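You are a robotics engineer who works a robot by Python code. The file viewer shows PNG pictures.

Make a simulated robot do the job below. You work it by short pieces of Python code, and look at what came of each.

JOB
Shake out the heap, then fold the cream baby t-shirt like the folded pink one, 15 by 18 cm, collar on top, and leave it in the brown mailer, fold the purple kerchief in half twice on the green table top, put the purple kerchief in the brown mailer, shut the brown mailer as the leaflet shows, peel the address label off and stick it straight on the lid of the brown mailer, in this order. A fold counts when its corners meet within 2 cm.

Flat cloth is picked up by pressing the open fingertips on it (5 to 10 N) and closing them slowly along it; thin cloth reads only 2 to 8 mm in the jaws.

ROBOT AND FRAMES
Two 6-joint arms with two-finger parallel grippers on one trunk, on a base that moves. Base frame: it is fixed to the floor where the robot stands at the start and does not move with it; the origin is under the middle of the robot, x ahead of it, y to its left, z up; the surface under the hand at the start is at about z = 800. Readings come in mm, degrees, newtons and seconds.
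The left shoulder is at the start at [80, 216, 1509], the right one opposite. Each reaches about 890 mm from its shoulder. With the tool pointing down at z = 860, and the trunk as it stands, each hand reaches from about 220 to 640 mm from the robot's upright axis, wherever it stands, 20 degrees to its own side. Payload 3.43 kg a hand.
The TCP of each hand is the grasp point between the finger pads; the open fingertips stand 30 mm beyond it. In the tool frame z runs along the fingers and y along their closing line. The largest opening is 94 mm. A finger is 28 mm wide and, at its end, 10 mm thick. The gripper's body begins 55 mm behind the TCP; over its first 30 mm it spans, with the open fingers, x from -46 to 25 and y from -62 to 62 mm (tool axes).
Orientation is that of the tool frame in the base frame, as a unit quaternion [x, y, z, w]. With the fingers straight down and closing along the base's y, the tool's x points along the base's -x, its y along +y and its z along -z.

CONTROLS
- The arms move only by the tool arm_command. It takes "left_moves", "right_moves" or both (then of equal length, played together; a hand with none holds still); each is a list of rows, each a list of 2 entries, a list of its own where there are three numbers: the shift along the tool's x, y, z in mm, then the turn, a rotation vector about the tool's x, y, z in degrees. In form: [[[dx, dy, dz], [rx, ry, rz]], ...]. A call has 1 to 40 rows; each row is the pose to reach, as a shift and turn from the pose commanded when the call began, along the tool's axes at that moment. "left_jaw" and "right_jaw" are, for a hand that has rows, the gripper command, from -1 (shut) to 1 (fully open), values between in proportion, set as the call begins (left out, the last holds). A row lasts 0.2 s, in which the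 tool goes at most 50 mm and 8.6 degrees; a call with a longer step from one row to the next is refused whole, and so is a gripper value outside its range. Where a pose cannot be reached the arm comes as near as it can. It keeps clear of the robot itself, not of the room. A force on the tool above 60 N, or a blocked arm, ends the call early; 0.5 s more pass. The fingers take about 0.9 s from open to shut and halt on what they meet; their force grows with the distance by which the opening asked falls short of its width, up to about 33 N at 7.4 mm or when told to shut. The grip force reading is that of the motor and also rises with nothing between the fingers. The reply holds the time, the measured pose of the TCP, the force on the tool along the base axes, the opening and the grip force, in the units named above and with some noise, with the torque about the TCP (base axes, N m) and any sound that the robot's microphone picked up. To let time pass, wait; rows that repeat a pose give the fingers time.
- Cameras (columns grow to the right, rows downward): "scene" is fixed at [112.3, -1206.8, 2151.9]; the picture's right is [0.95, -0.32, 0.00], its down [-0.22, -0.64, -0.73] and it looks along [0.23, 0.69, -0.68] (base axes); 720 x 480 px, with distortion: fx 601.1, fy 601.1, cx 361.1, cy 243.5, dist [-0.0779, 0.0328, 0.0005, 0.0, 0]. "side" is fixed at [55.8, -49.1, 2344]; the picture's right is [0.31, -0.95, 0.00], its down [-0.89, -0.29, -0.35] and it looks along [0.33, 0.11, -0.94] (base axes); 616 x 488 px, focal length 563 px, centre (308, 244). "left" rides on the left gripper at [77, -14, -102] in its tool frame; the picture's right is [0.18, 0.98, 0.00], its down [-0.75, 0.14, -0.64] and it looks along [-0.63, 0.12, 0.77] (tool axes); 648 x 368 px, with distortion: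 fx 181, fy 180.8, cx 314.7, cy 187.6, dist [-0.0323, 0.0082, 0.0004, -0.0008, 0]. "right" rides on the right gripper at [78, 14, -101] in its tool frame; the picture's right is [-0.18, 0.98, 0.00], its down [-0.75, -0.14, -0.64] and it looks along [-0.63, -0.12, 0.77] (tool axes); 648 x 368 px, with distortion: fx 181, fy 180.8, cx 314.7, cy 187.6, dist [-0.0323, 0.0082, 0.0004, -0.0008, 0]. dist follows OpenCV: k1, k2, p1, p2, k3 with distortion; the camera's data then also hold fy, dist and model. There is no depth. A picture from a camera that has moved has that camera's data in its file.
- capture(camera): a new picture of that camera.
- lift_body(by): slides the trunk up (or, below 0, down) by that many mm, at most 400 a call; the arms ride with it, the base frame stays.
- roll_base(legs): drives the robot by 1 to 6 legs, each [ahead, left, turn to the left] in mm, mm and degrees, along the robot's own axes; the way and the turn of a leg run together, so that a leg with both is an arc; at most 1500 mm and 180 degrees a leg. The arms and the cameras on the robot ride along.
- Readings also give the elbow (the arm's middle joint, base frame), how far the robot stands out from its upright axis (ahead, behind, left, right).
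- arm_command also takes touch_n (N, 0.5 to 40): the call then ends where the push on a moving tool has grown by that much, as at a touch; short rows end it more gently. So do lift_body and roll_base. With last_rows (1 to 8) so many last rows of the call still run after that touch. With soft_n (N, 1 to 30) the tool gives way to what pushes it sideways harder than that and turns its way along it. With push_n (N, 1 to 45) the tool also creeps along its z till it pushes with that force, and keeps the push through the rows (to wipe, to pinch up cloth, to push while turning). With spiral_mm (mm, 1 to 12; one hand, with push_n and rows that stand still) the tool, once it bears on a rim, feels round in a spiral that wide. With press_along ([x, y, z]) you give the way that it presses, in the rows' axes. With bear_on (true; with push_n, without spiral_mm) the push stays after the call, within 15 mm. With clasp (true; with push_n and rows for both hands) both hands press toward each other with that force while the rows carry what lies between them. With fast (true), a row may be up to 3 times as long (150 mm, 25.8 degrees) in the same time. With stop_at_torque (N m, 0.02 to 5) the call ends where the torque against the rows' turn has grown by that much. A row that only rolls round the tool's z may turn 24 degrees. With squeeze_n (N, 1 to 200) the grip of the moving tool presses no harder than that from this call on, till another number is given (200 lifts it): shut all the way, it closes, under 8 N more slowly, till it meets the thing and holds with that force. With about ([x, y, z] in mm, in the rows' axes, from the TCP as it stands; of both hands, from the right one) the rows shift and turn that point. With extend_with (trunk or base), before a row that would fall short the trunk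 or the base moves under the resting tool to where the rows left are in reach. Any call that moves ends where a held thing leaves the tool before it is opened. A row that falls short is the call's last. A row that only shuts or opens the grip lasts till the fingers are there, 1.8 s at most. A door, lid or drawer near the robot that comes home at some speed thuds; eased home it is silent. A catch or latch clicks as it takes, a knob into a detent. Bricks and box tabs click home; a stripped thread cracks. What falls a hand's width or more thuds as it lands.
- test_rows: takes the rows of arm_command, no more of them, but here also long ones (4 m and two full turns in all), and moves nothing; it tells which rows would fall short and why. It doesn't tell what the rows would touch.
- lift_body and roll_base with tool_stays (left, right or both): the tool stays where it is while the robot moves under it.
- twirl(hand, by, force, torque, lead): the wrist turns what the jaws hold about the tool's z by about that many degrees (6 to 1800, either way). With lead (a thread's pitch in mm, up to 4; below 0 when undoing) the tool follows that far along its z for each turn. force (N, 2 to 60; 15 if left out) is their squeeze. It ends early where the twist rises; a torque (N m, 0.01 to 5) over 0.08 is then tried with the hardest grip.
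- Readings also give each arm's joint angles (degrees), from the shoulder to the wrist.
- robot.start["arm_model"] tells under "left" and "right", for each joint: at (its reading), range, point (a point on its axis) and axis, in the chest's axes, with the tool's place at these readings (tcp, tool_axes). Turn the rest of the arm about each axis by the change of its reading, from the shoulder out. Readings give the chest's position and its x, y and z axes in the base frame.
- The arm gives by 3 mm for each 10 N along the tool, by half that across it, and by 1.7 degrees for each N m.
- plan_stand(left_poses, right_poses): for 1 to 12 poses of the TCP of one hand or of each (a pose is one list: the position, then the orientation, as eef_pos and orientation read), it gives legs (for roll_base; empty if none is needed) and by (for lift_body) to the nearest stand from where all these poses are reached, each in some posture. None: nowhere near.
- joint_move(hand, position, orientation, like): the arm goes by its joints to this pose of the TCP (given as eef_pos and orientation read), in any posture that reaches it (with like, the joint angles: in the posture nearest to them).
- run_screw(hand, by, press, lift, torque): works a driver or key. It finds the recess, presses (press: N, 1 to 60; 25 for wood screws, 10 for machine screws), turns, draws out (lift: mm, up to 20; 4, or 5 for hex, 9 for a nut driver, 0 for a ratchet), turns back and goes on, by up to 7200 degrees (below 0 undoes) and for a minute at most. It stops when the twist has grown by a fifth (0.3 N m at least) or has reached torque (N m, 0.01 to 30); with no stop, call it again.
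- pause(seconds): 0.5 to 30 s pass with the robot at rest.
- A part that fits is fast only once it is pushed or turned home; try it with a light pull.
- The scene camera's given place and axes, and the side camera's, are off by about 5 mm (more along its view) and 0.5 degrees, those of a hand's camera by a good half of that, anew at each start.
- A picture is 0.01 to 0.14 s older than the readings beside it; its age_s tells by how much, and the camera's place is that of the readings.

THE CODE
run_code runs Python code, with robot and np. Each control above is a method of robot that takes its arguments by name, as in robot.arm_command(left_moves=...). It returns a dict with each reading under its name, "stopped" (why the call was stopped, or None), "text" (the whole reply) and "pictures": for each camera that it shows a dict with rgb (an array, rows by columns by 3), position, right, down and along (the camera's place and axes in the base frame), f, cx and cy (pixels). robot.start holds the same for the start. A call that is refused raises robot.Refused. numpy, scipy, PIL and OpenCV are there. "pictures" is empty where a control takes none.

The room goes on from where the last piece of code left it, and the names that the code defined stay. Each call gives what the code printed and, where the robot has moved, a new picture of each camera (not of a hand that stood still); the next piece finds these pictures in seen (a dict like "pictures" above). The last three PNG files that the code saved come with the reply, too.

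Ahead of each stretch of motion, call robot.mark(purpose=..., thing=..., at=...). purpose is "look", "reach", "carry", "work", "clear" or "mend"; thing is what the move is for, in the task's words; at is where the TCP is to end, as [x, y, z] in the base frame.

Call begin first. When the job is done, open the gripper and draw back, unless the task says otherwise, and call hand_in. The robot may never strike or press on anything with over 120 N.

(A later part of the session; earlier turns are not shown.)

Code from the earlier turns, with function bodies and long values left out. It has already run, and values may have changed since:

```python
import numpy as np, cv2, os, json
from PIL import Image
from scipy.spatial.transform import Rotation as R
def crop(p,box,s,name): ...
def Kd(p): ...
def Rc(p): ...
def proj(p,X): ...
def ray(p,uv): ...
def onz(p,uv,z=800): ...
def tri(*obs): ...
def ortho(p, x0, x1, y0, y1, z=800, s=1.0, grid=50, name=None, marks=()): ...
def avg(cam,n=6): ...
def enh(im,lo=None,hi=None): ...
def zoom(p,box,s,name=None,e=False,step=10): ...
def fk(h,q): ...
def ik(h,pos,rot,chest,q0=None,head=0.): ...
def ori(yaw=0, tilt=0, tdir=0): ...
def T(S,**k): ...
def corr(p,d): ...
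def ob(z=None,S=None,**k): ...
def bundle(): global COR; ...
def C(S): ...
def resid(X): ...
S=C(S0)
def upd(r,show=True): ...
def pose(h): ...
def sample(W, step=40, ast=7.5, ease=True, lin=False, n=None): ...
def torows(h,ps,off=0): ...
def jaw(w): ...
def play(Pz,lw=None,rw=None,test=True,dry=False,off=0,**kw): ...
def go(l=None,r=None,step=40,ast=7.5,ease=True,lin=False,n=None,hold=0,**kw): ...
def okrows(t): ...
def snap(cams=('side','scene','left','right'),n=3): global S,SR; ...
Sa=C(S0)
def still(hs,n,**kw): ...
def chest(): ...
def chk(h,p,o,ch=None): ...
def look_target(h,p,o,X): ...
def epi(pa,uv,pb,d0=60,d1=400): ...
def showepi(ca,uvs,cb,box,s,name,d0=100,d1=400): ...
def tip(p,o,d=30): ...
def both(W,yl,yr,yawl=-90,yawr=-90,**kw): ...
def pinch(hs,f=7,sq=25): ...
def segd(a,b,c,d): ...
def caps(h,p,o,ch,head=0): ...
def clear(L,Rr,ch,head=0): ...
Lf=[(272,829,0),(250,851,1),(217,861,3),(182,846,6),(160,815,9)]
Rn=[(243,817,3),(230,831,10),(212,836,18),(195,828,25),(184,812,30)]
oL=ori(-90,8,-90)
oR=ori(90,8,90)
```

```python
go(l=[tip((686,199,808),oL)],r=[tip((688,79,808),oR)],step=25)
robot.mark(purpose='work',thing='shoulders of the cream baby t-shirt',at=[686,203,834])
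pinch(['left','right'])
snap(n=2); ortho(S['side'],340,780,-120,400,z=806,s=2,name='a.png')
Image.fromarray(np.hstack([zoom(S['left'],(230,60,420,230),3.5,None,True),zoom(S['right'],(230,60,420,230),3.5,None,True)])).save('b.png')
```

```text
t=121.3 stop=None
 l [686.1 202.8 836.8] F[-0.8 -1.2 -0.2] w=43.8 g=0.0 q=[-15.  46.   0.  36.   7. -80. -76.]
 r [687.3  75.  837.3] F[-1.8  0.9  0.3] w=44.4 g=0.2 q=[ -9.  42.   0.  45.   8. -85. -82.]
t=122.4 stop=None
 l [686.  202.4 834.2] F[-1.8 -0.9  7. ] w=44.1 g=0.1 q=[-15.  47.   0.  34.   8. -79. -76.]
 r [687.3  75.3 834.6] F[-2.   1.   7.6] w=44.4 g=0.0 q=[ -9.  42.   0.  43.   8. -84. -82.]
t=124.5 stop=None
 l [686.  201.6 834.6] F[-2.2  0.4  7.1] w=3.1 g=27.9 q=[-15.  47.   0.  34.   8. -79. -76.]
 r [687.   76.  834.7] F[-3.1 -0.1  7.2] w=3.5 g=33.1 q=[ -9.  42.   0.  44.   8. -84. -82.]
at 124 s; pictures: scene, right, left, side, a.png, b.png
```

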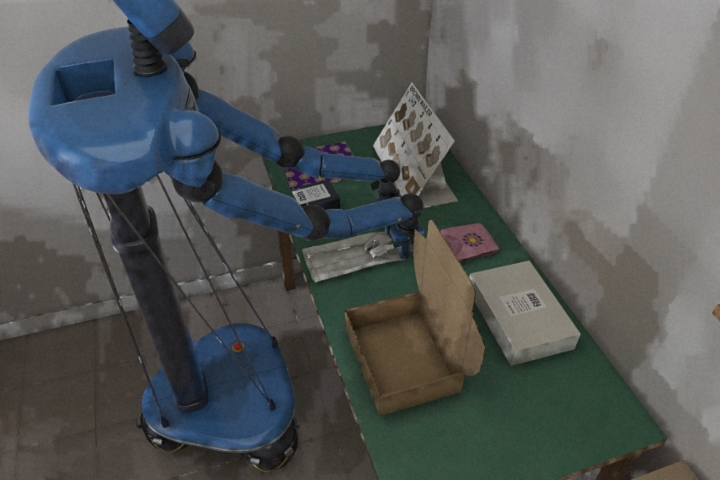

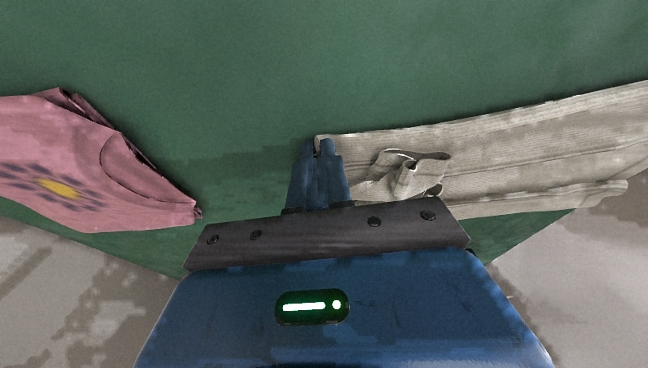

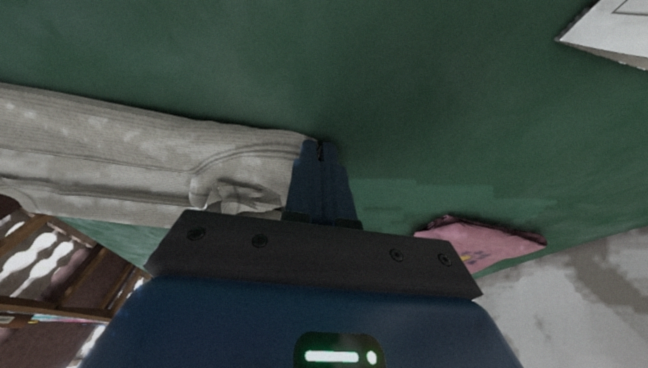

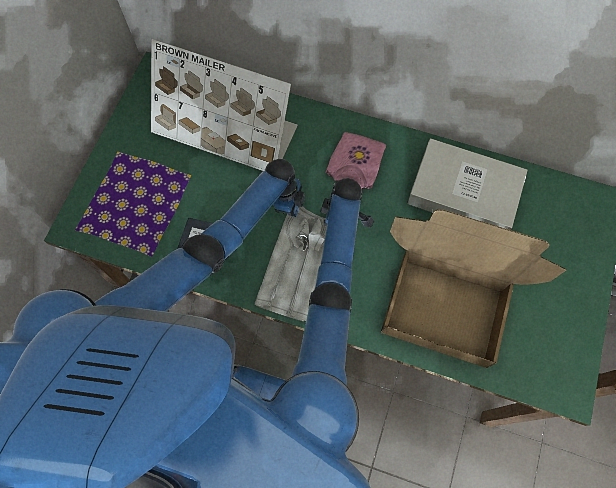

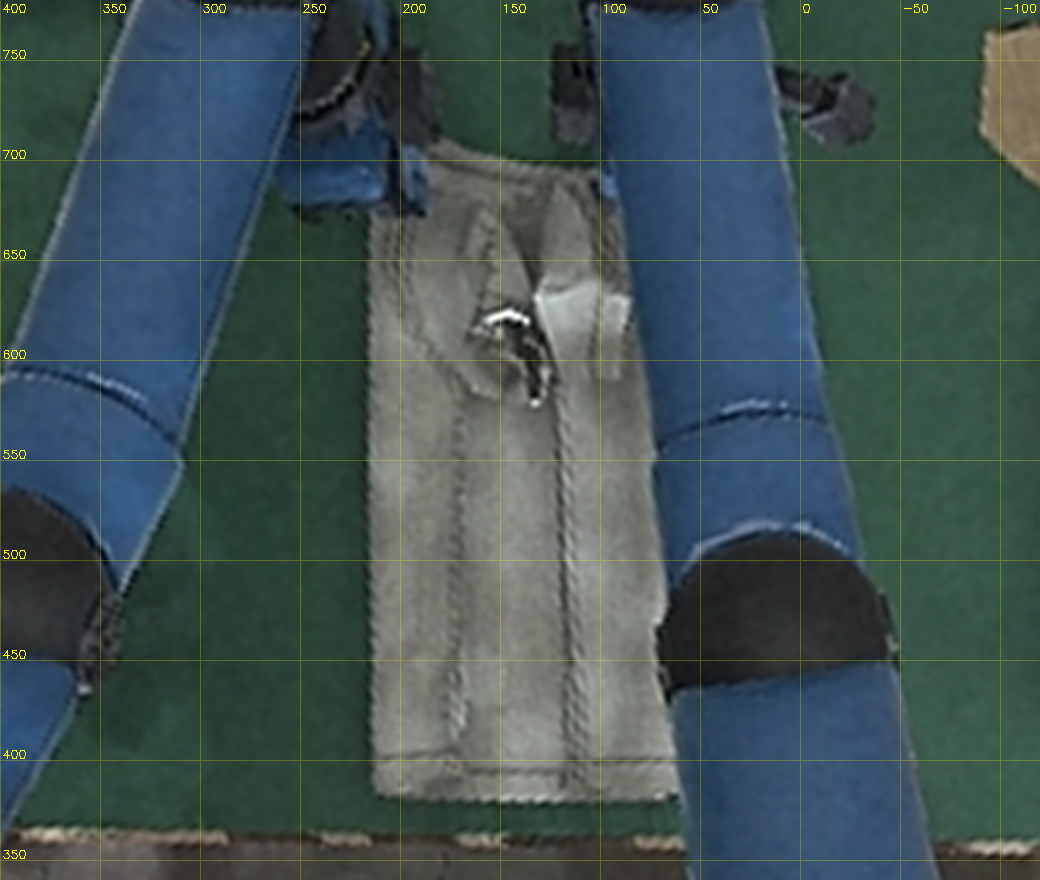

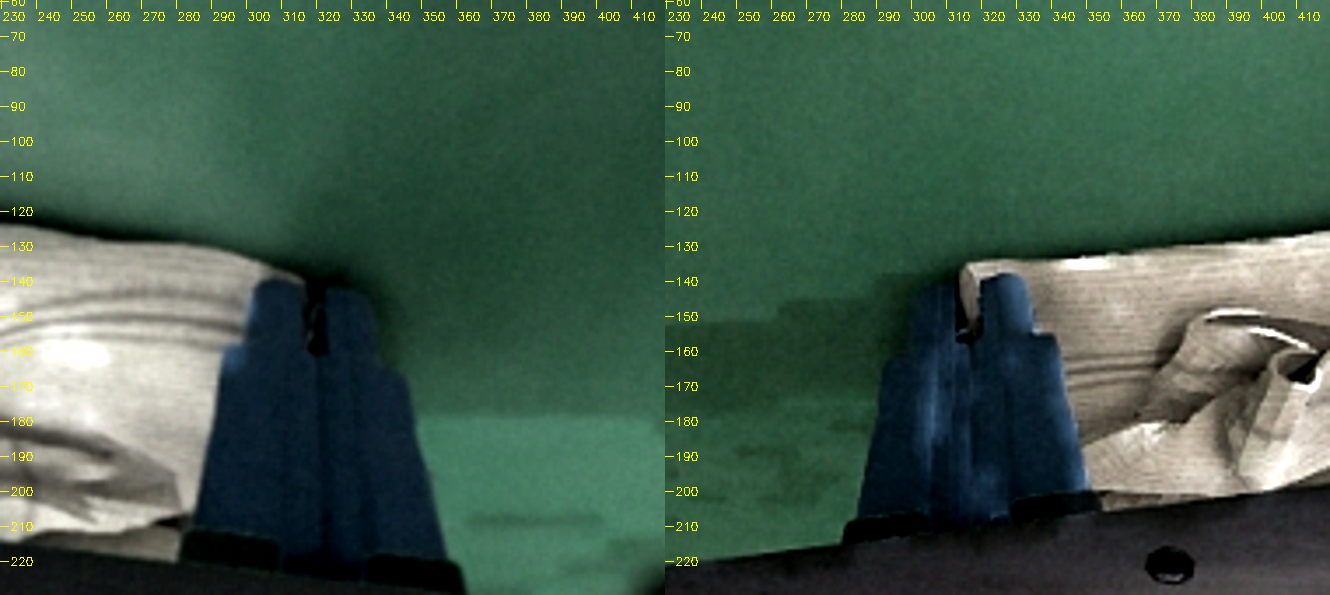

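```python
def fw(t,o): return R.from_euler('y',-t,degrees=True)*o
robot.mark(purpose='work',thing='cream baby t-shirt (fold in half, collar on top)',at=[395,203,846])
A=[(676,848,3),(636,902,10),(560,932,20),(485,908,28),(432,858,33)]
go(l=[tip((x,199,z),fw(t,oL)) for x,z,t in A],r=[tip((x,79,z),fw(t,oR)) for x,z,t in A],step=30)
snap(n=3); ortho(S['side'],300,640,0,280,z=810,s=3,name='a.png')
Image.fromarray(np.vstack([zoom(S['left'],(200,60,560,230),3.5,None,True),zoom(S['right'],(80,60,440,230),3.5,None,True)])).save('b.png')
```

```text
t=127.7 stop=None
 l [415.7 203.3 878.9] F[-2.7 -1.3  2.4] w=2.4 g=27.1 q=[-39. -16.   0. 124. -14. -77. -54.]
 r [416.6  74.1 880.7] F[-0.1  1.1  0.1] w=3.5 g=32.6 q=[-24. -22.   0. 129.  -5. -74. -68.]
at 128 s; pictures: scene, right, left, side, a.png, b.png
```

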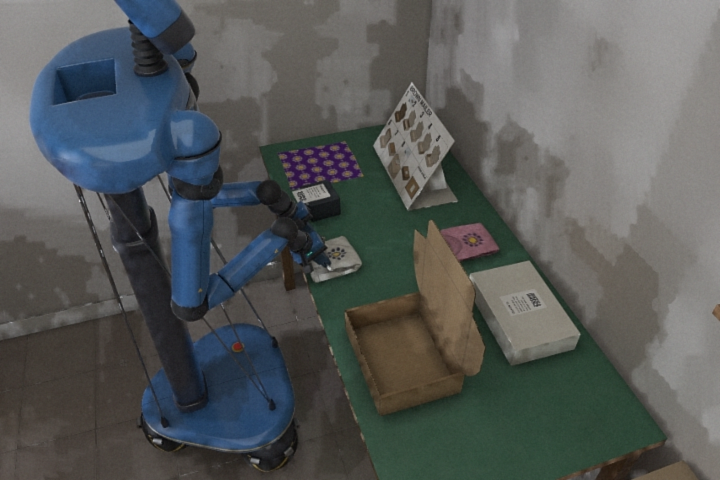

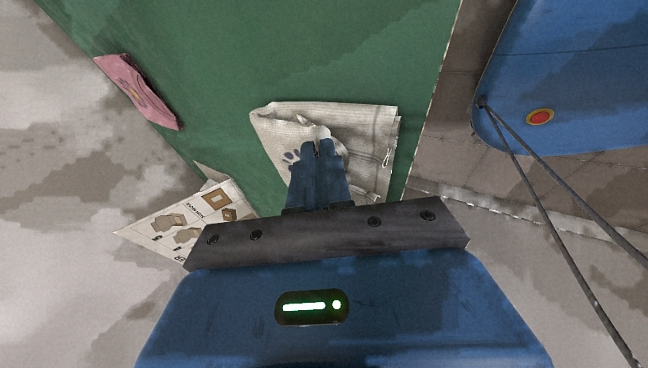

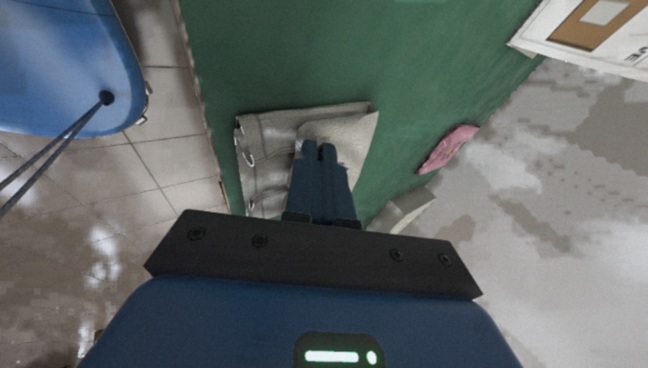

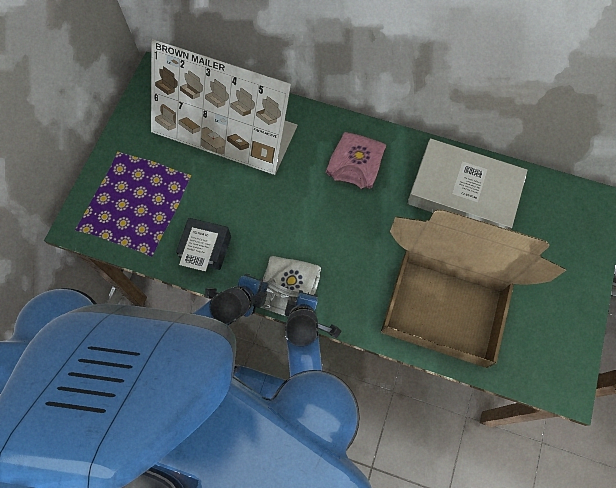

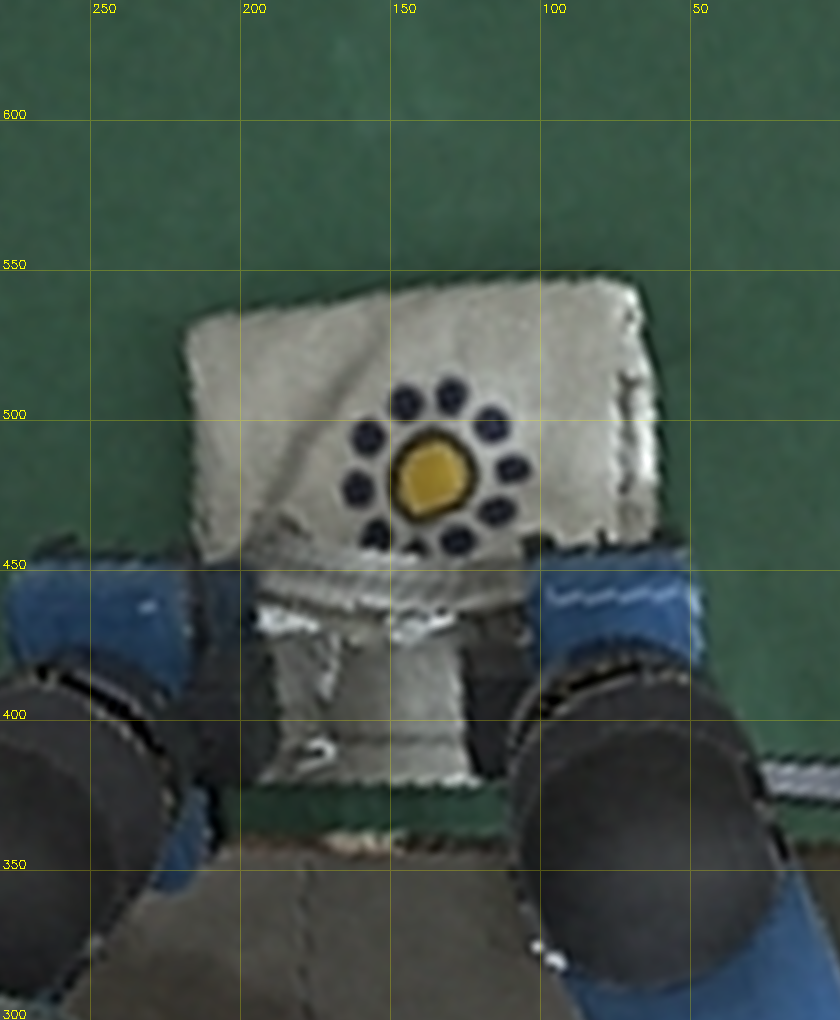

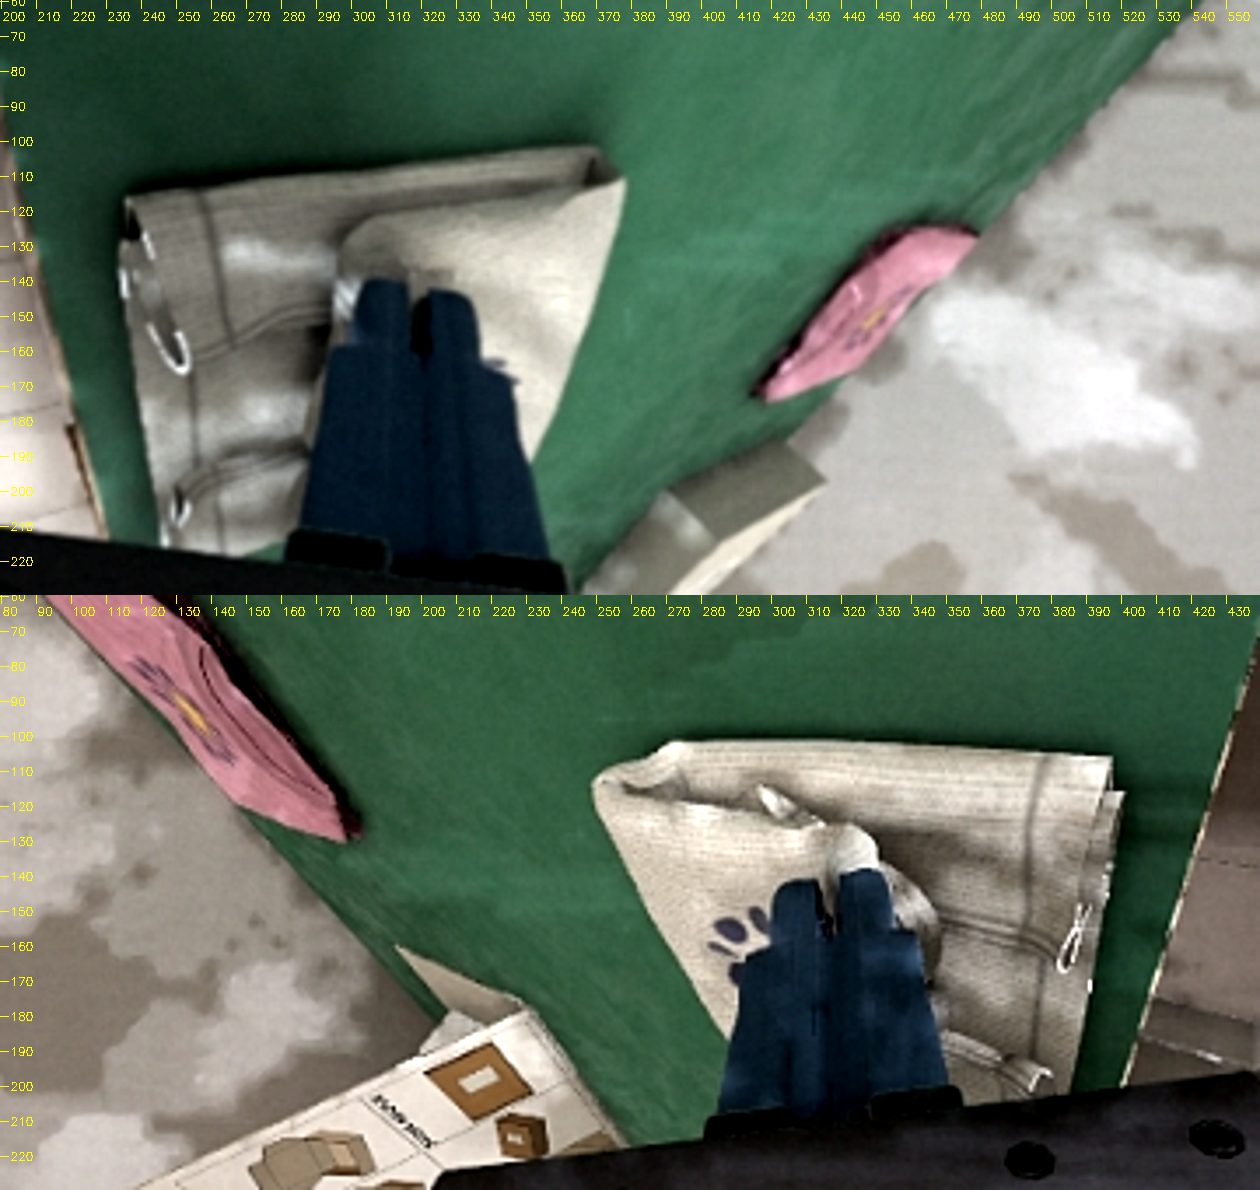

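```python
go(l=[tip((416,199,836),fw(35,oL)),tip((408,199,819),fw(36,oL))],r=[tip((421,79,836),fw(35,oR)),tip((415,79,819),fw(36,oR))],step=18)
robot.mark(purpose='clear',thing='cream baby t-shirt',at=[380,215,890])
still(['left','right'],1,lw=24,rw=24)
go(l=[tip((393,203,840),fw(33,oL)),tip((385,212,872),fw(18,oL))],r=[tip((399,75,840),fw(33,oR)),tip((388,66,872),fw(18,oR))],step=25)
snap(n=3); ortho(S['side'],300,640,0,280,z=820,s=3,name='a.png')
Image.fromarray(np.vstack([zoom(S['left'],(200,60,560,230),3.5,None,True),zoom(S['right'],(80,60,440,230),3.5,None,True)])).save('b.png')
zoom(S['scene'],(295,215,385,295),10,'c.png',True)
```

```text
t=128.9 stop=None
 l [390.4 202.6 843.6] F[1.2 0.  3.6] w=2.4 g=26.2 q=[-44. -21.   0. 120. -19. -68. -46.]
 r [397.9  75.  843.3] F[-0.2  0.7  0.4] w=3.5 g=33.1 q=[-29. -27.   0. 124. -11. -62. -62.]
t=130.3 stop=None
 l [390.3 202.7 843.1] F[1.5 0.2 2.3] w=23.4 g=0.1 q=[-44. -21.   0. 120. -19. -68. -46.]
 r [397.8  74.9 843.1] F[ 0.1  0.  -0.2] w=23.4 g=0.0 q=[-29. -27.   0. 124. -11. -62. -62.]
t=131.7 stop=None
 l [375.7 217.2 900.6] F[-1.3  0.3 -0.8] w=23.4 g=0.0 q=[-35. -14.   0. 131.  -4. -98. -57.]
 r [378.1  61.9 899.9] F[-3.  -0.1 -0.5] w=23.4 g=0.1 q=[-21. -19.   0. 135.   1. -96. -70.]
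at 132 s; pictures: scene, right, left, side, a.png, b.png, c.png
```

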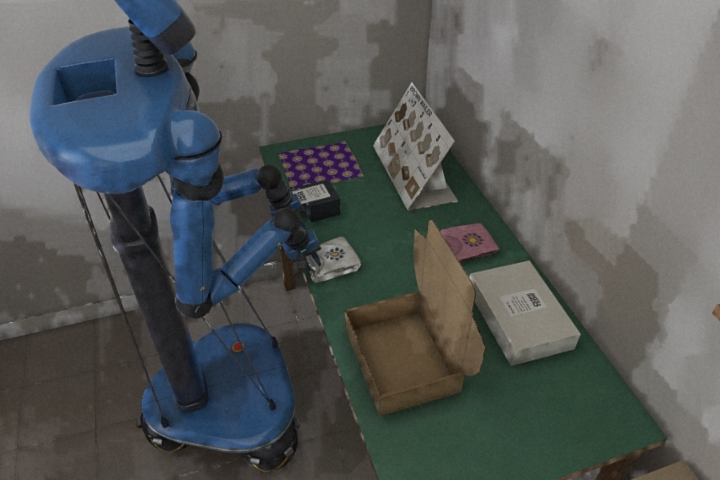

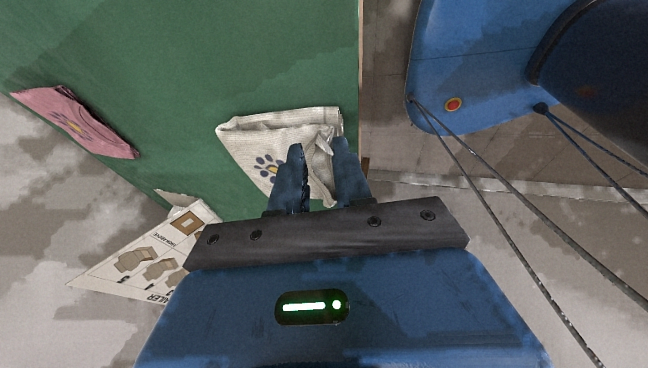

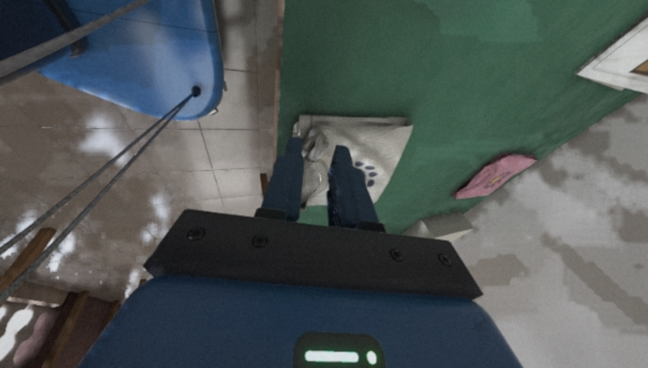

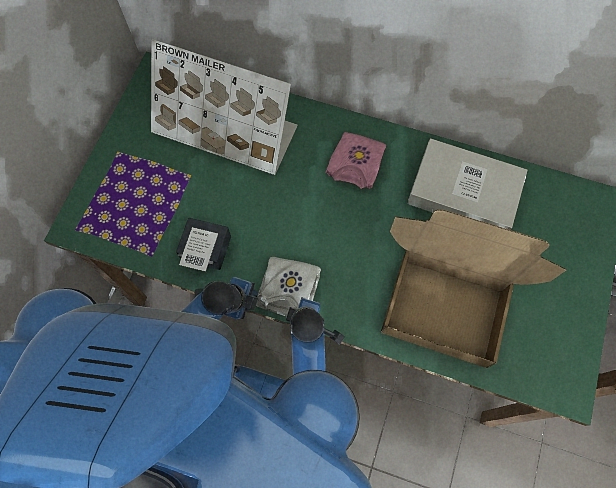

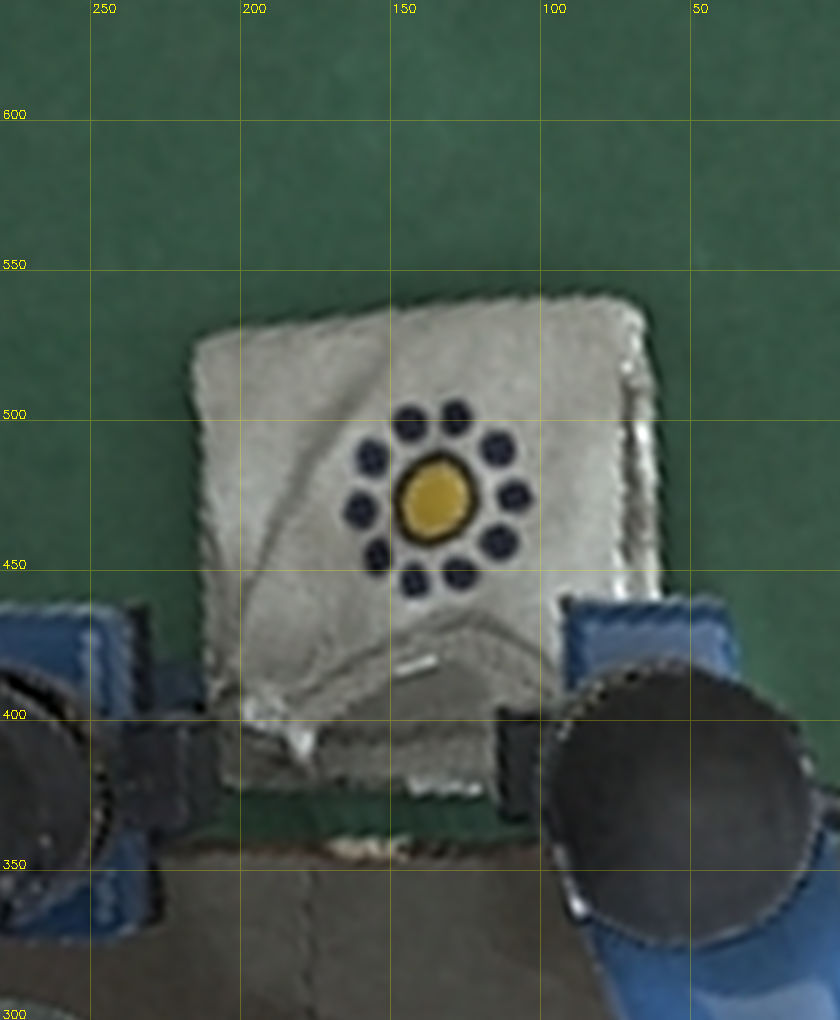

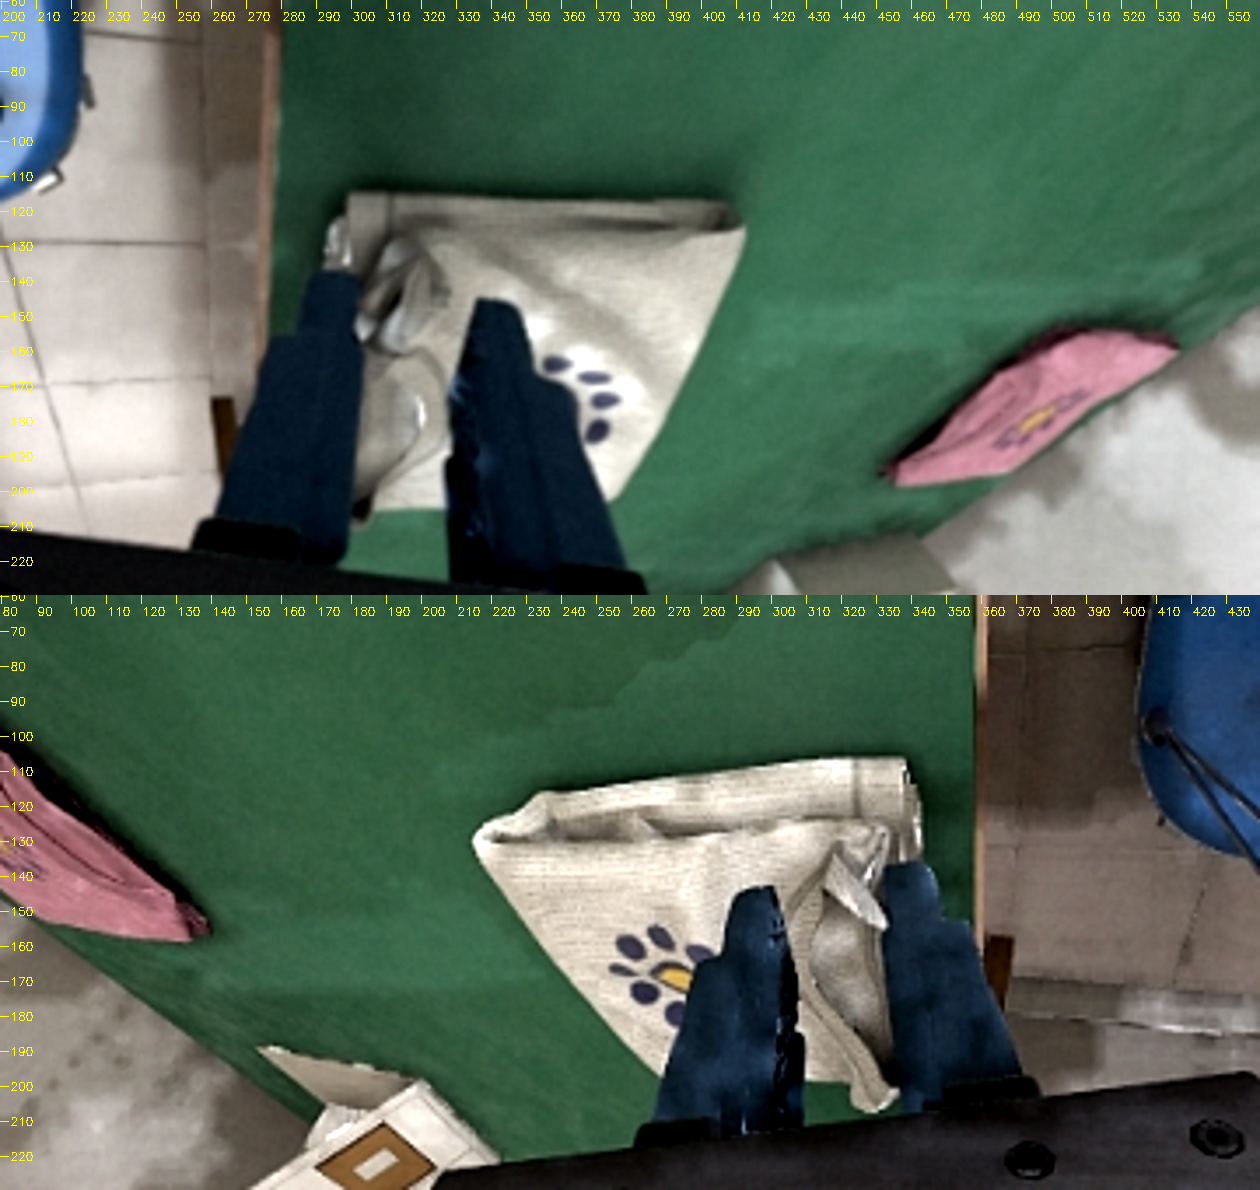

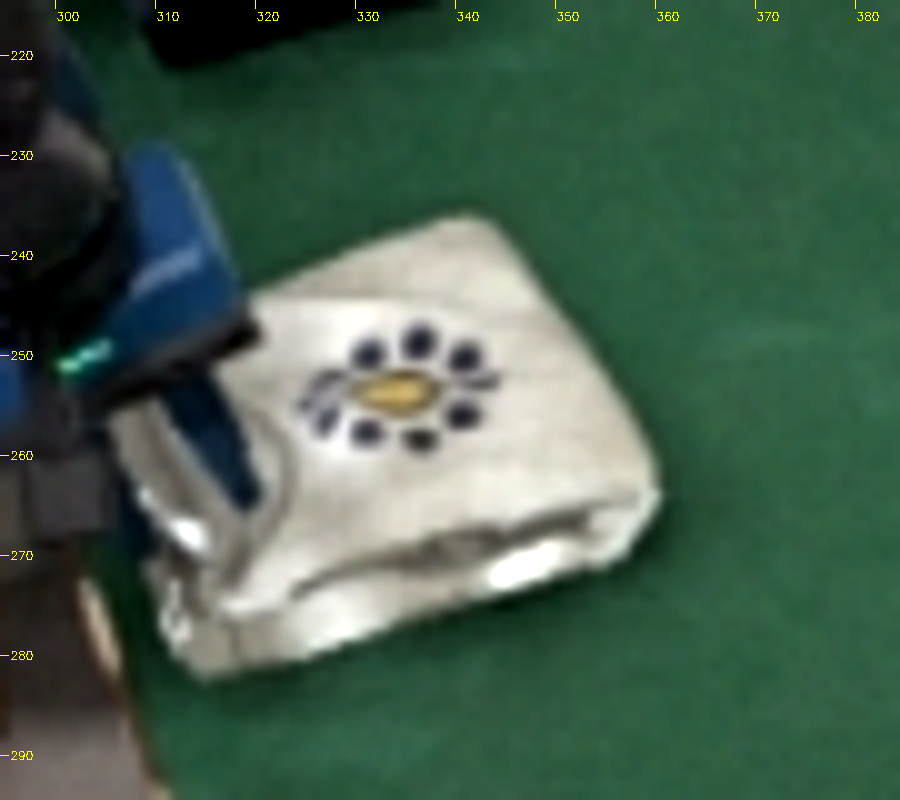

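```python
def spx(x,y,z=820): return proj(S['side'],np.array([x,y,z],float))
print('flower',T(S,side=spx(474,135),scene=(334.3,253.8),right=(274,170)))
print('Rneck',T(S,scene=(313.5,268.5),right=(332,153.5)),'Rneck from left',T(S,left=(303,208),right=(332,153.5)))
print('Lneck',T(S,side=spx(390,178),left=(303,155)),T(S,left=(303,155),right=(329,206)))
print('crease R top',T(S,scene=(360.5,264),right=(215,130)),'crease L top',T(S,left=(412,125.5),scene=(341,236.5)))
print('hem R',onz(S['right'],(338,107),803).round(),'hem L',onz(S['left'],(299.5,114),803).round())
print('R shoulder',T(S,scene=(316,275),right=(330,126)))
print('pink flower',tri((Sa['side'],np.array([358.5,154.8])),(Sa['scene'],np.array([472,239.3]))))
Image.fromarray(np.hstack([ortho(S['side'],780,1040,-50,200,z=818,s=2.6,grid=20),ortho(S['side'],330,590,15,265,z=825,s=2.6,grid=20)])).save('a.png')
```

```text
flower (array([472.4, 132.4, 829.1]), [0.6, 0.5, 2.4])
Rneck (array([397.1, 121.2, 798.8]), [0.1, 0.2]) Rneck from left (array([393.4,  92.6, 837.3]), [6.1, 8.0])
Lneck (array([390.8, 177.4, 826.7]), [0.8, 2.1]) (array([394.5, 184.9, 837.8]), [4.9, 3.5])
crease R top (array([536. ,  65.5, 827.4]), [0.3, 0.7]) crease L top (array([520.4, 214.1, 823.8]), [3.0, 1.0])
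hem R [382.  56. 803.] hem L [390. 212. 803.]
R shoulder (array([390.1,  68.5, 820.8]), [0.7, 2.2])
pink flower (array([925.9,  66.9, 813. ]), [0.1, 0.1])
at 132 s; pictures: a.png
```

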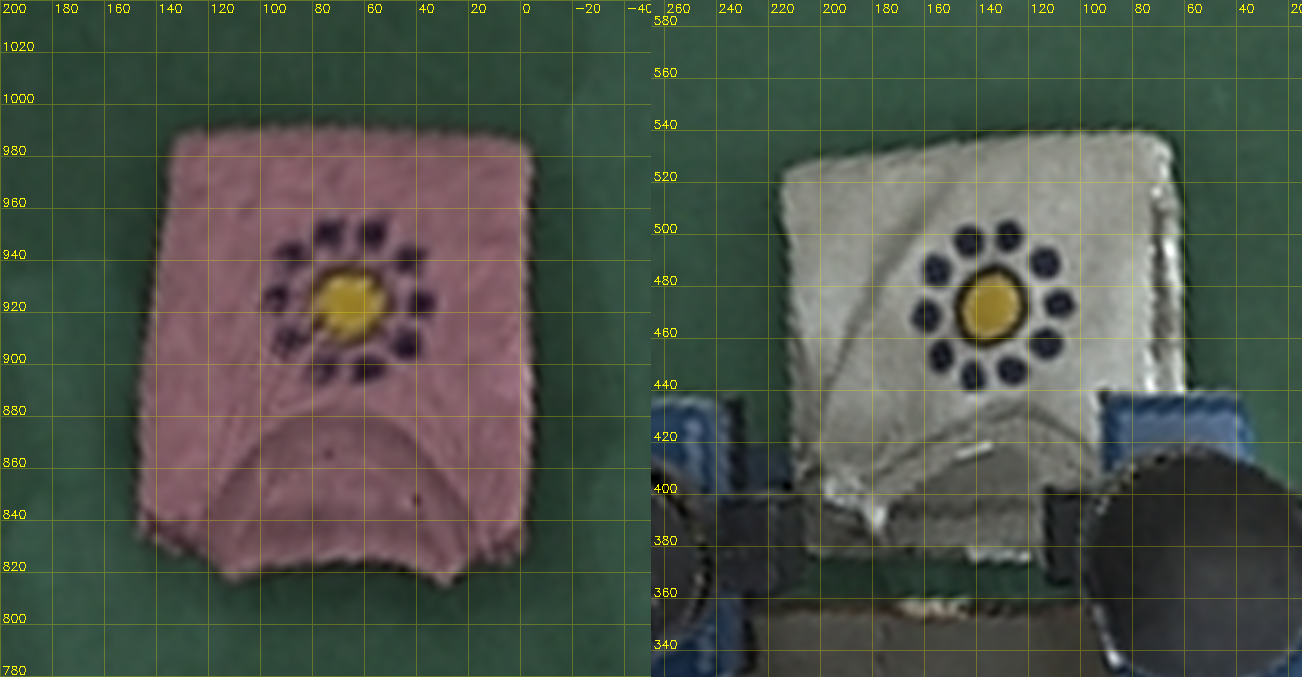

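```python
robot.mark(purpose='work',thing='cream baby t-shirt (pat the collar and the crease flat)',at=[386,192,839])
go(l=[tip((403,191,856),fw(10,oL)),tip((397,189,832),fw(5,oL)),tip((388,188,809),fw(2,oL))],
   r=[tip((405,81,858),fw(10,oR)),tip((399,83,834),fw(5,oR)),tip((390,84,809),fw(2,oR))],lw=0,rw=0,step=20,hold=2)
go(l=[tip((392,189,850),fw(4,oL)),tip((470,192,868),fw(4,oL)),tip((514,194,845),oL),tip((519,194,809),oL)],
   r=[tip((394,83,850),fw(4,oR)),tip((478,82,868),fw(4,oR)),tip((523,82,845),oR),tip((529,82,809),oR)],step=32,hold=2)
snap(n=3); ortho(S['side'],300,640,0,280,z=818,s=3,name='a.png')
Image.fromarray(np.vstack([zoom(S['left'],(100,60,460,230),3.5,None,True),zoom(S['right'],(180,60,540,230),3.5,None,True)])).save('b.png')
zoom(S['scene'],(295,215,385,295),10,'c.png',True)
```

```text
t=133.4 stop=None
 l [387.9 191.5 839.3] F[-0.2  0.5  5.2] w=0.0 g=17.7 q=[ -32.   -5.    0.  113.    6. -102.  -56.]
 r [389.1  79.2 839.2] F[-0.9 -0.9  2.4] w=0.0 g=25.7 q=[ -19.  -10.    0.  118.    7. -103.  -69.]
t=135.6 stop=None
 l [518.9 198.2 839.3] F[-3.1 -1.8  6.9] w=0.0 g=17.2 q=[ -21.   14.    0.   90.    8. -101.  -67.]
 r [529.6  78.7 839.2] F[-1.3  0.1  3.6] w=0.0 g=25.9 q=[ -13.   12.    0.   92.    8. -103.  -76.]
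at 136 s; pictures: scene, right, left, side, a.png, b.png, c.png
```

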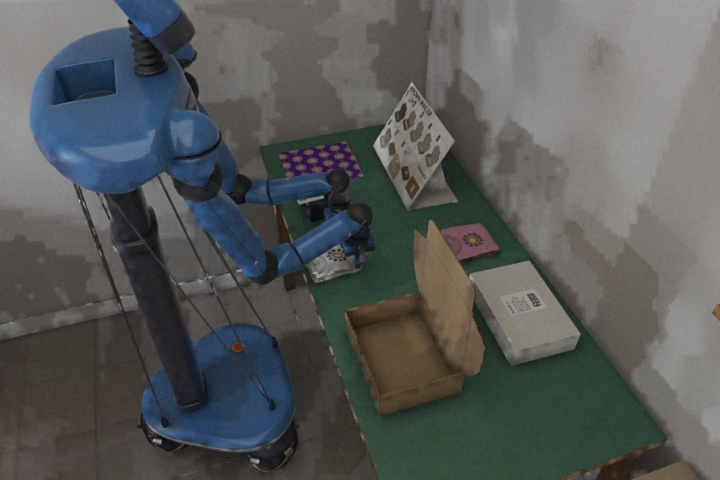

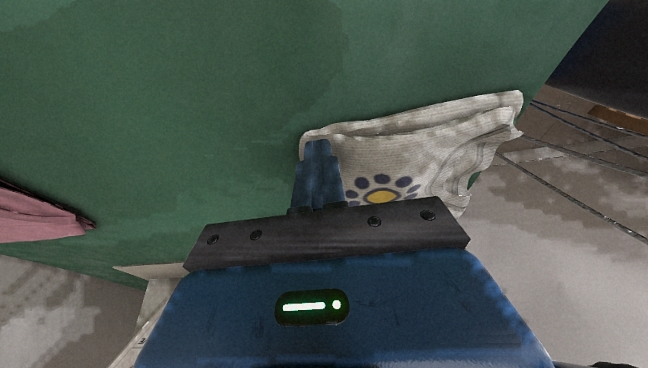

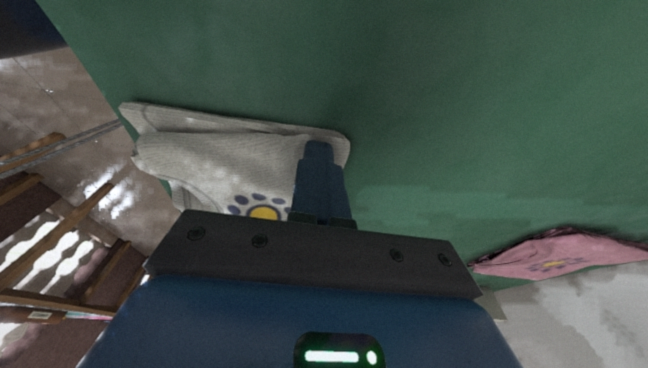

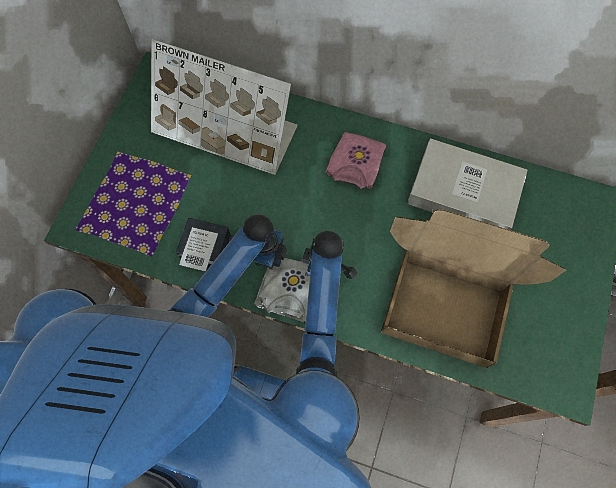

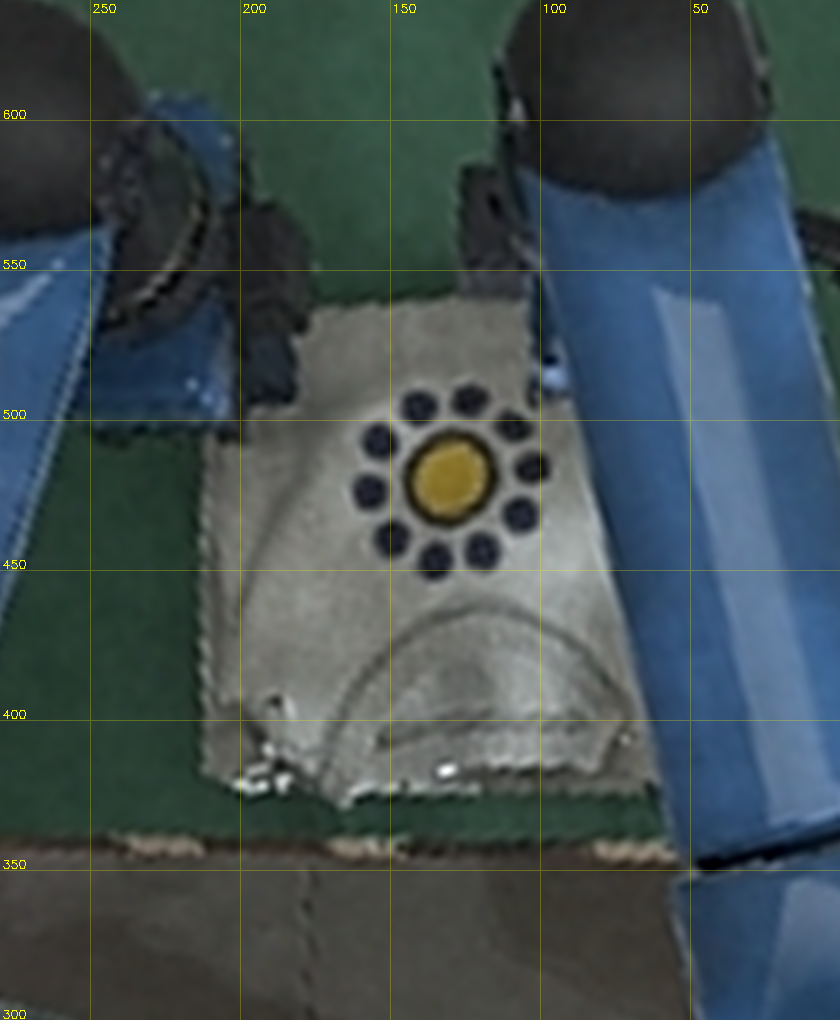

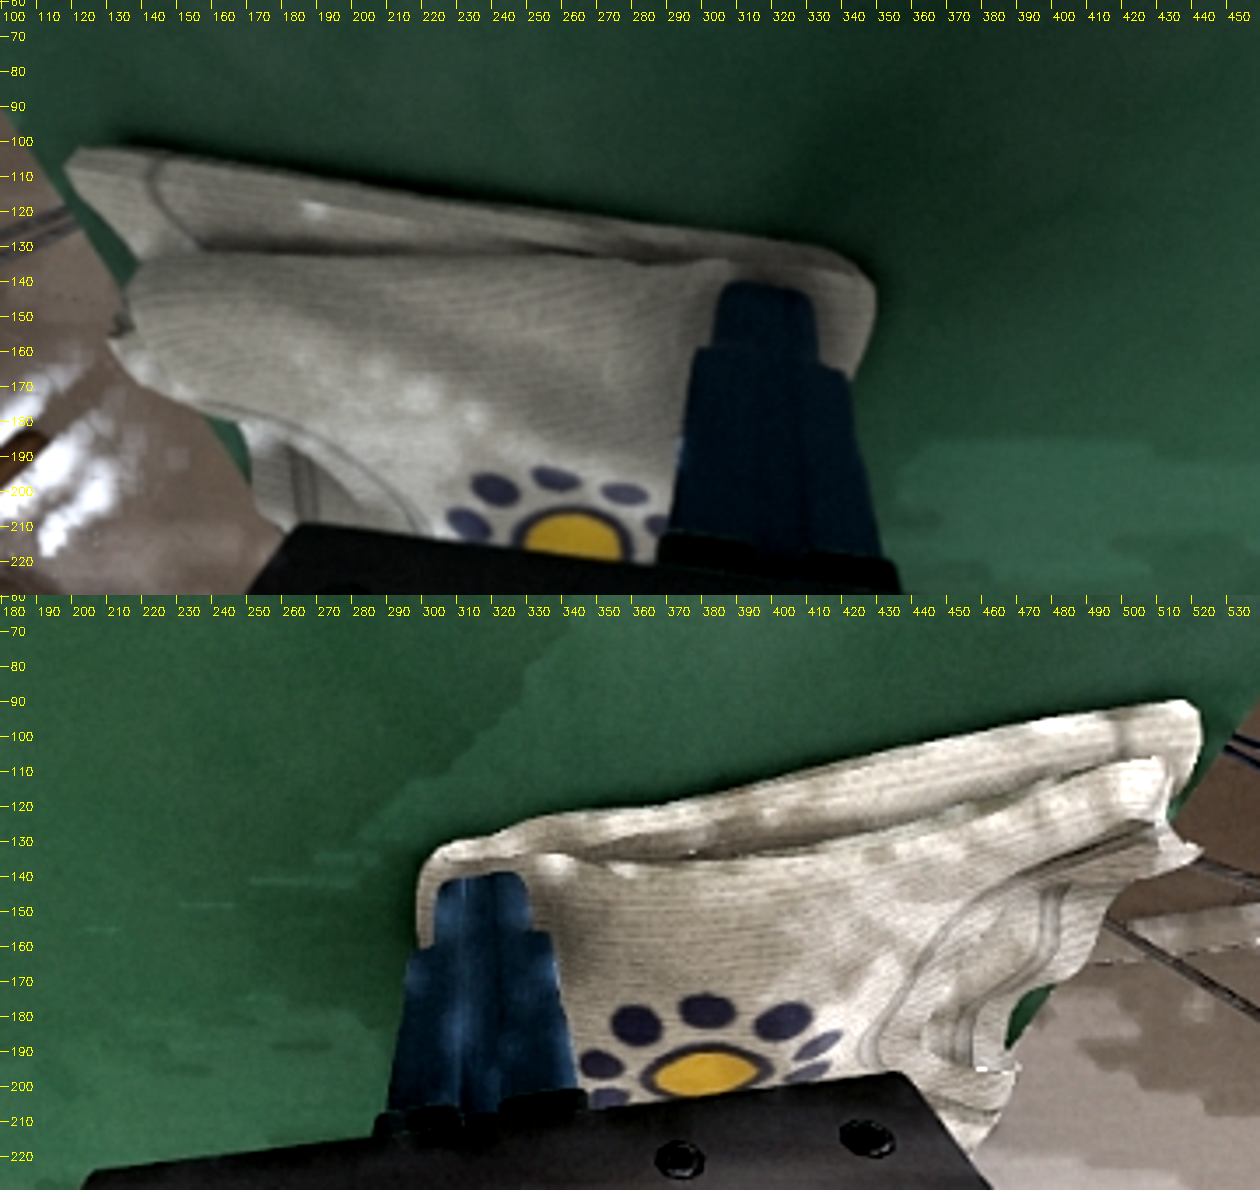

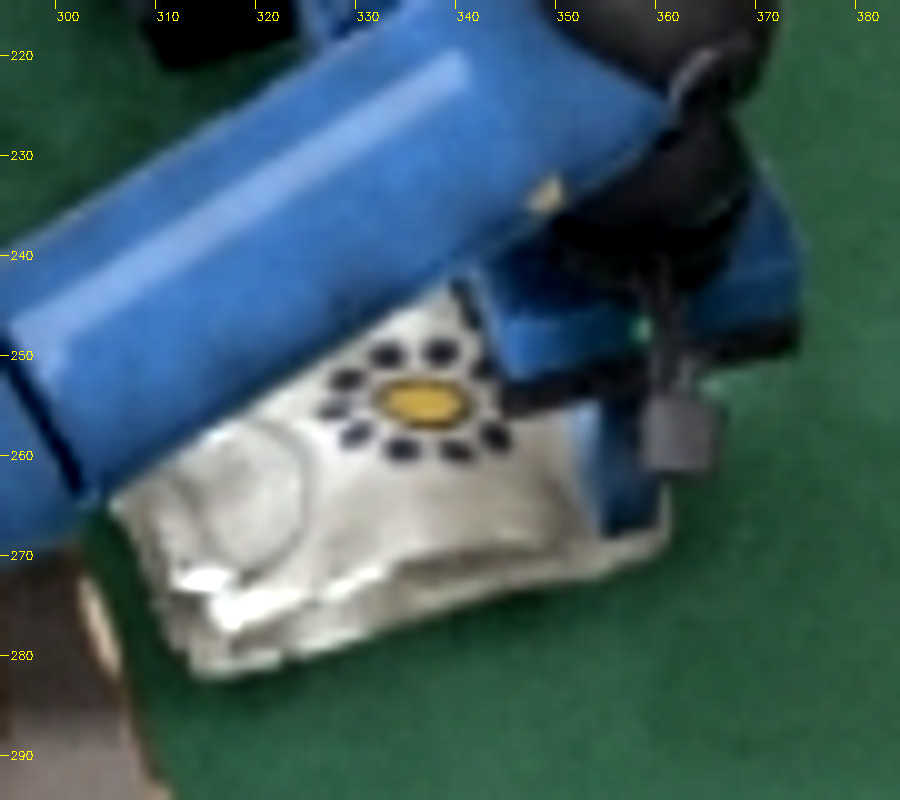

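```python
robot.mark(purpose='reach',thing='folded cream baby t-shirt',at=[390,191,880])
go(l=[tip((512,196,850),oL),tip((450,196,868),fw(3,oL)),tip((391,188,850),oL)],r=[tip((522,78,850),oR),tip((455,72,868),fw(3,oR)),tip((391,80,850),oR)],lw=42,rw=42,step=32)
snap(n=3); ortho(S['side'],330,600,10,270,z=816,s=3.5,grid=20,name='a.png')
Image.fromarray(np.vstack([zoom(S['left'],(220,60,580,230),3.5,None,True),zoom(S['right'],(60,60,420,230),3.5,None,True)])).save('b.png')
```

```text
t=137.5 stop=None
 l [389.8 191.1 877.8] F[-0.4 -1.8 -0.7] w=42.0 g=0.1 q=[ -31.   -2.    0.  117.    7. -111.  -56.]
 r [390.6  76.1 877.7] F[-1.6 -0.6 -0.7] w=42.0 g=0.2 q=[ -18.   -8.    0.  122.    8. -112.  -68.]
at 137 s; pictures: scene, right, left, side, a.png, b.png
```

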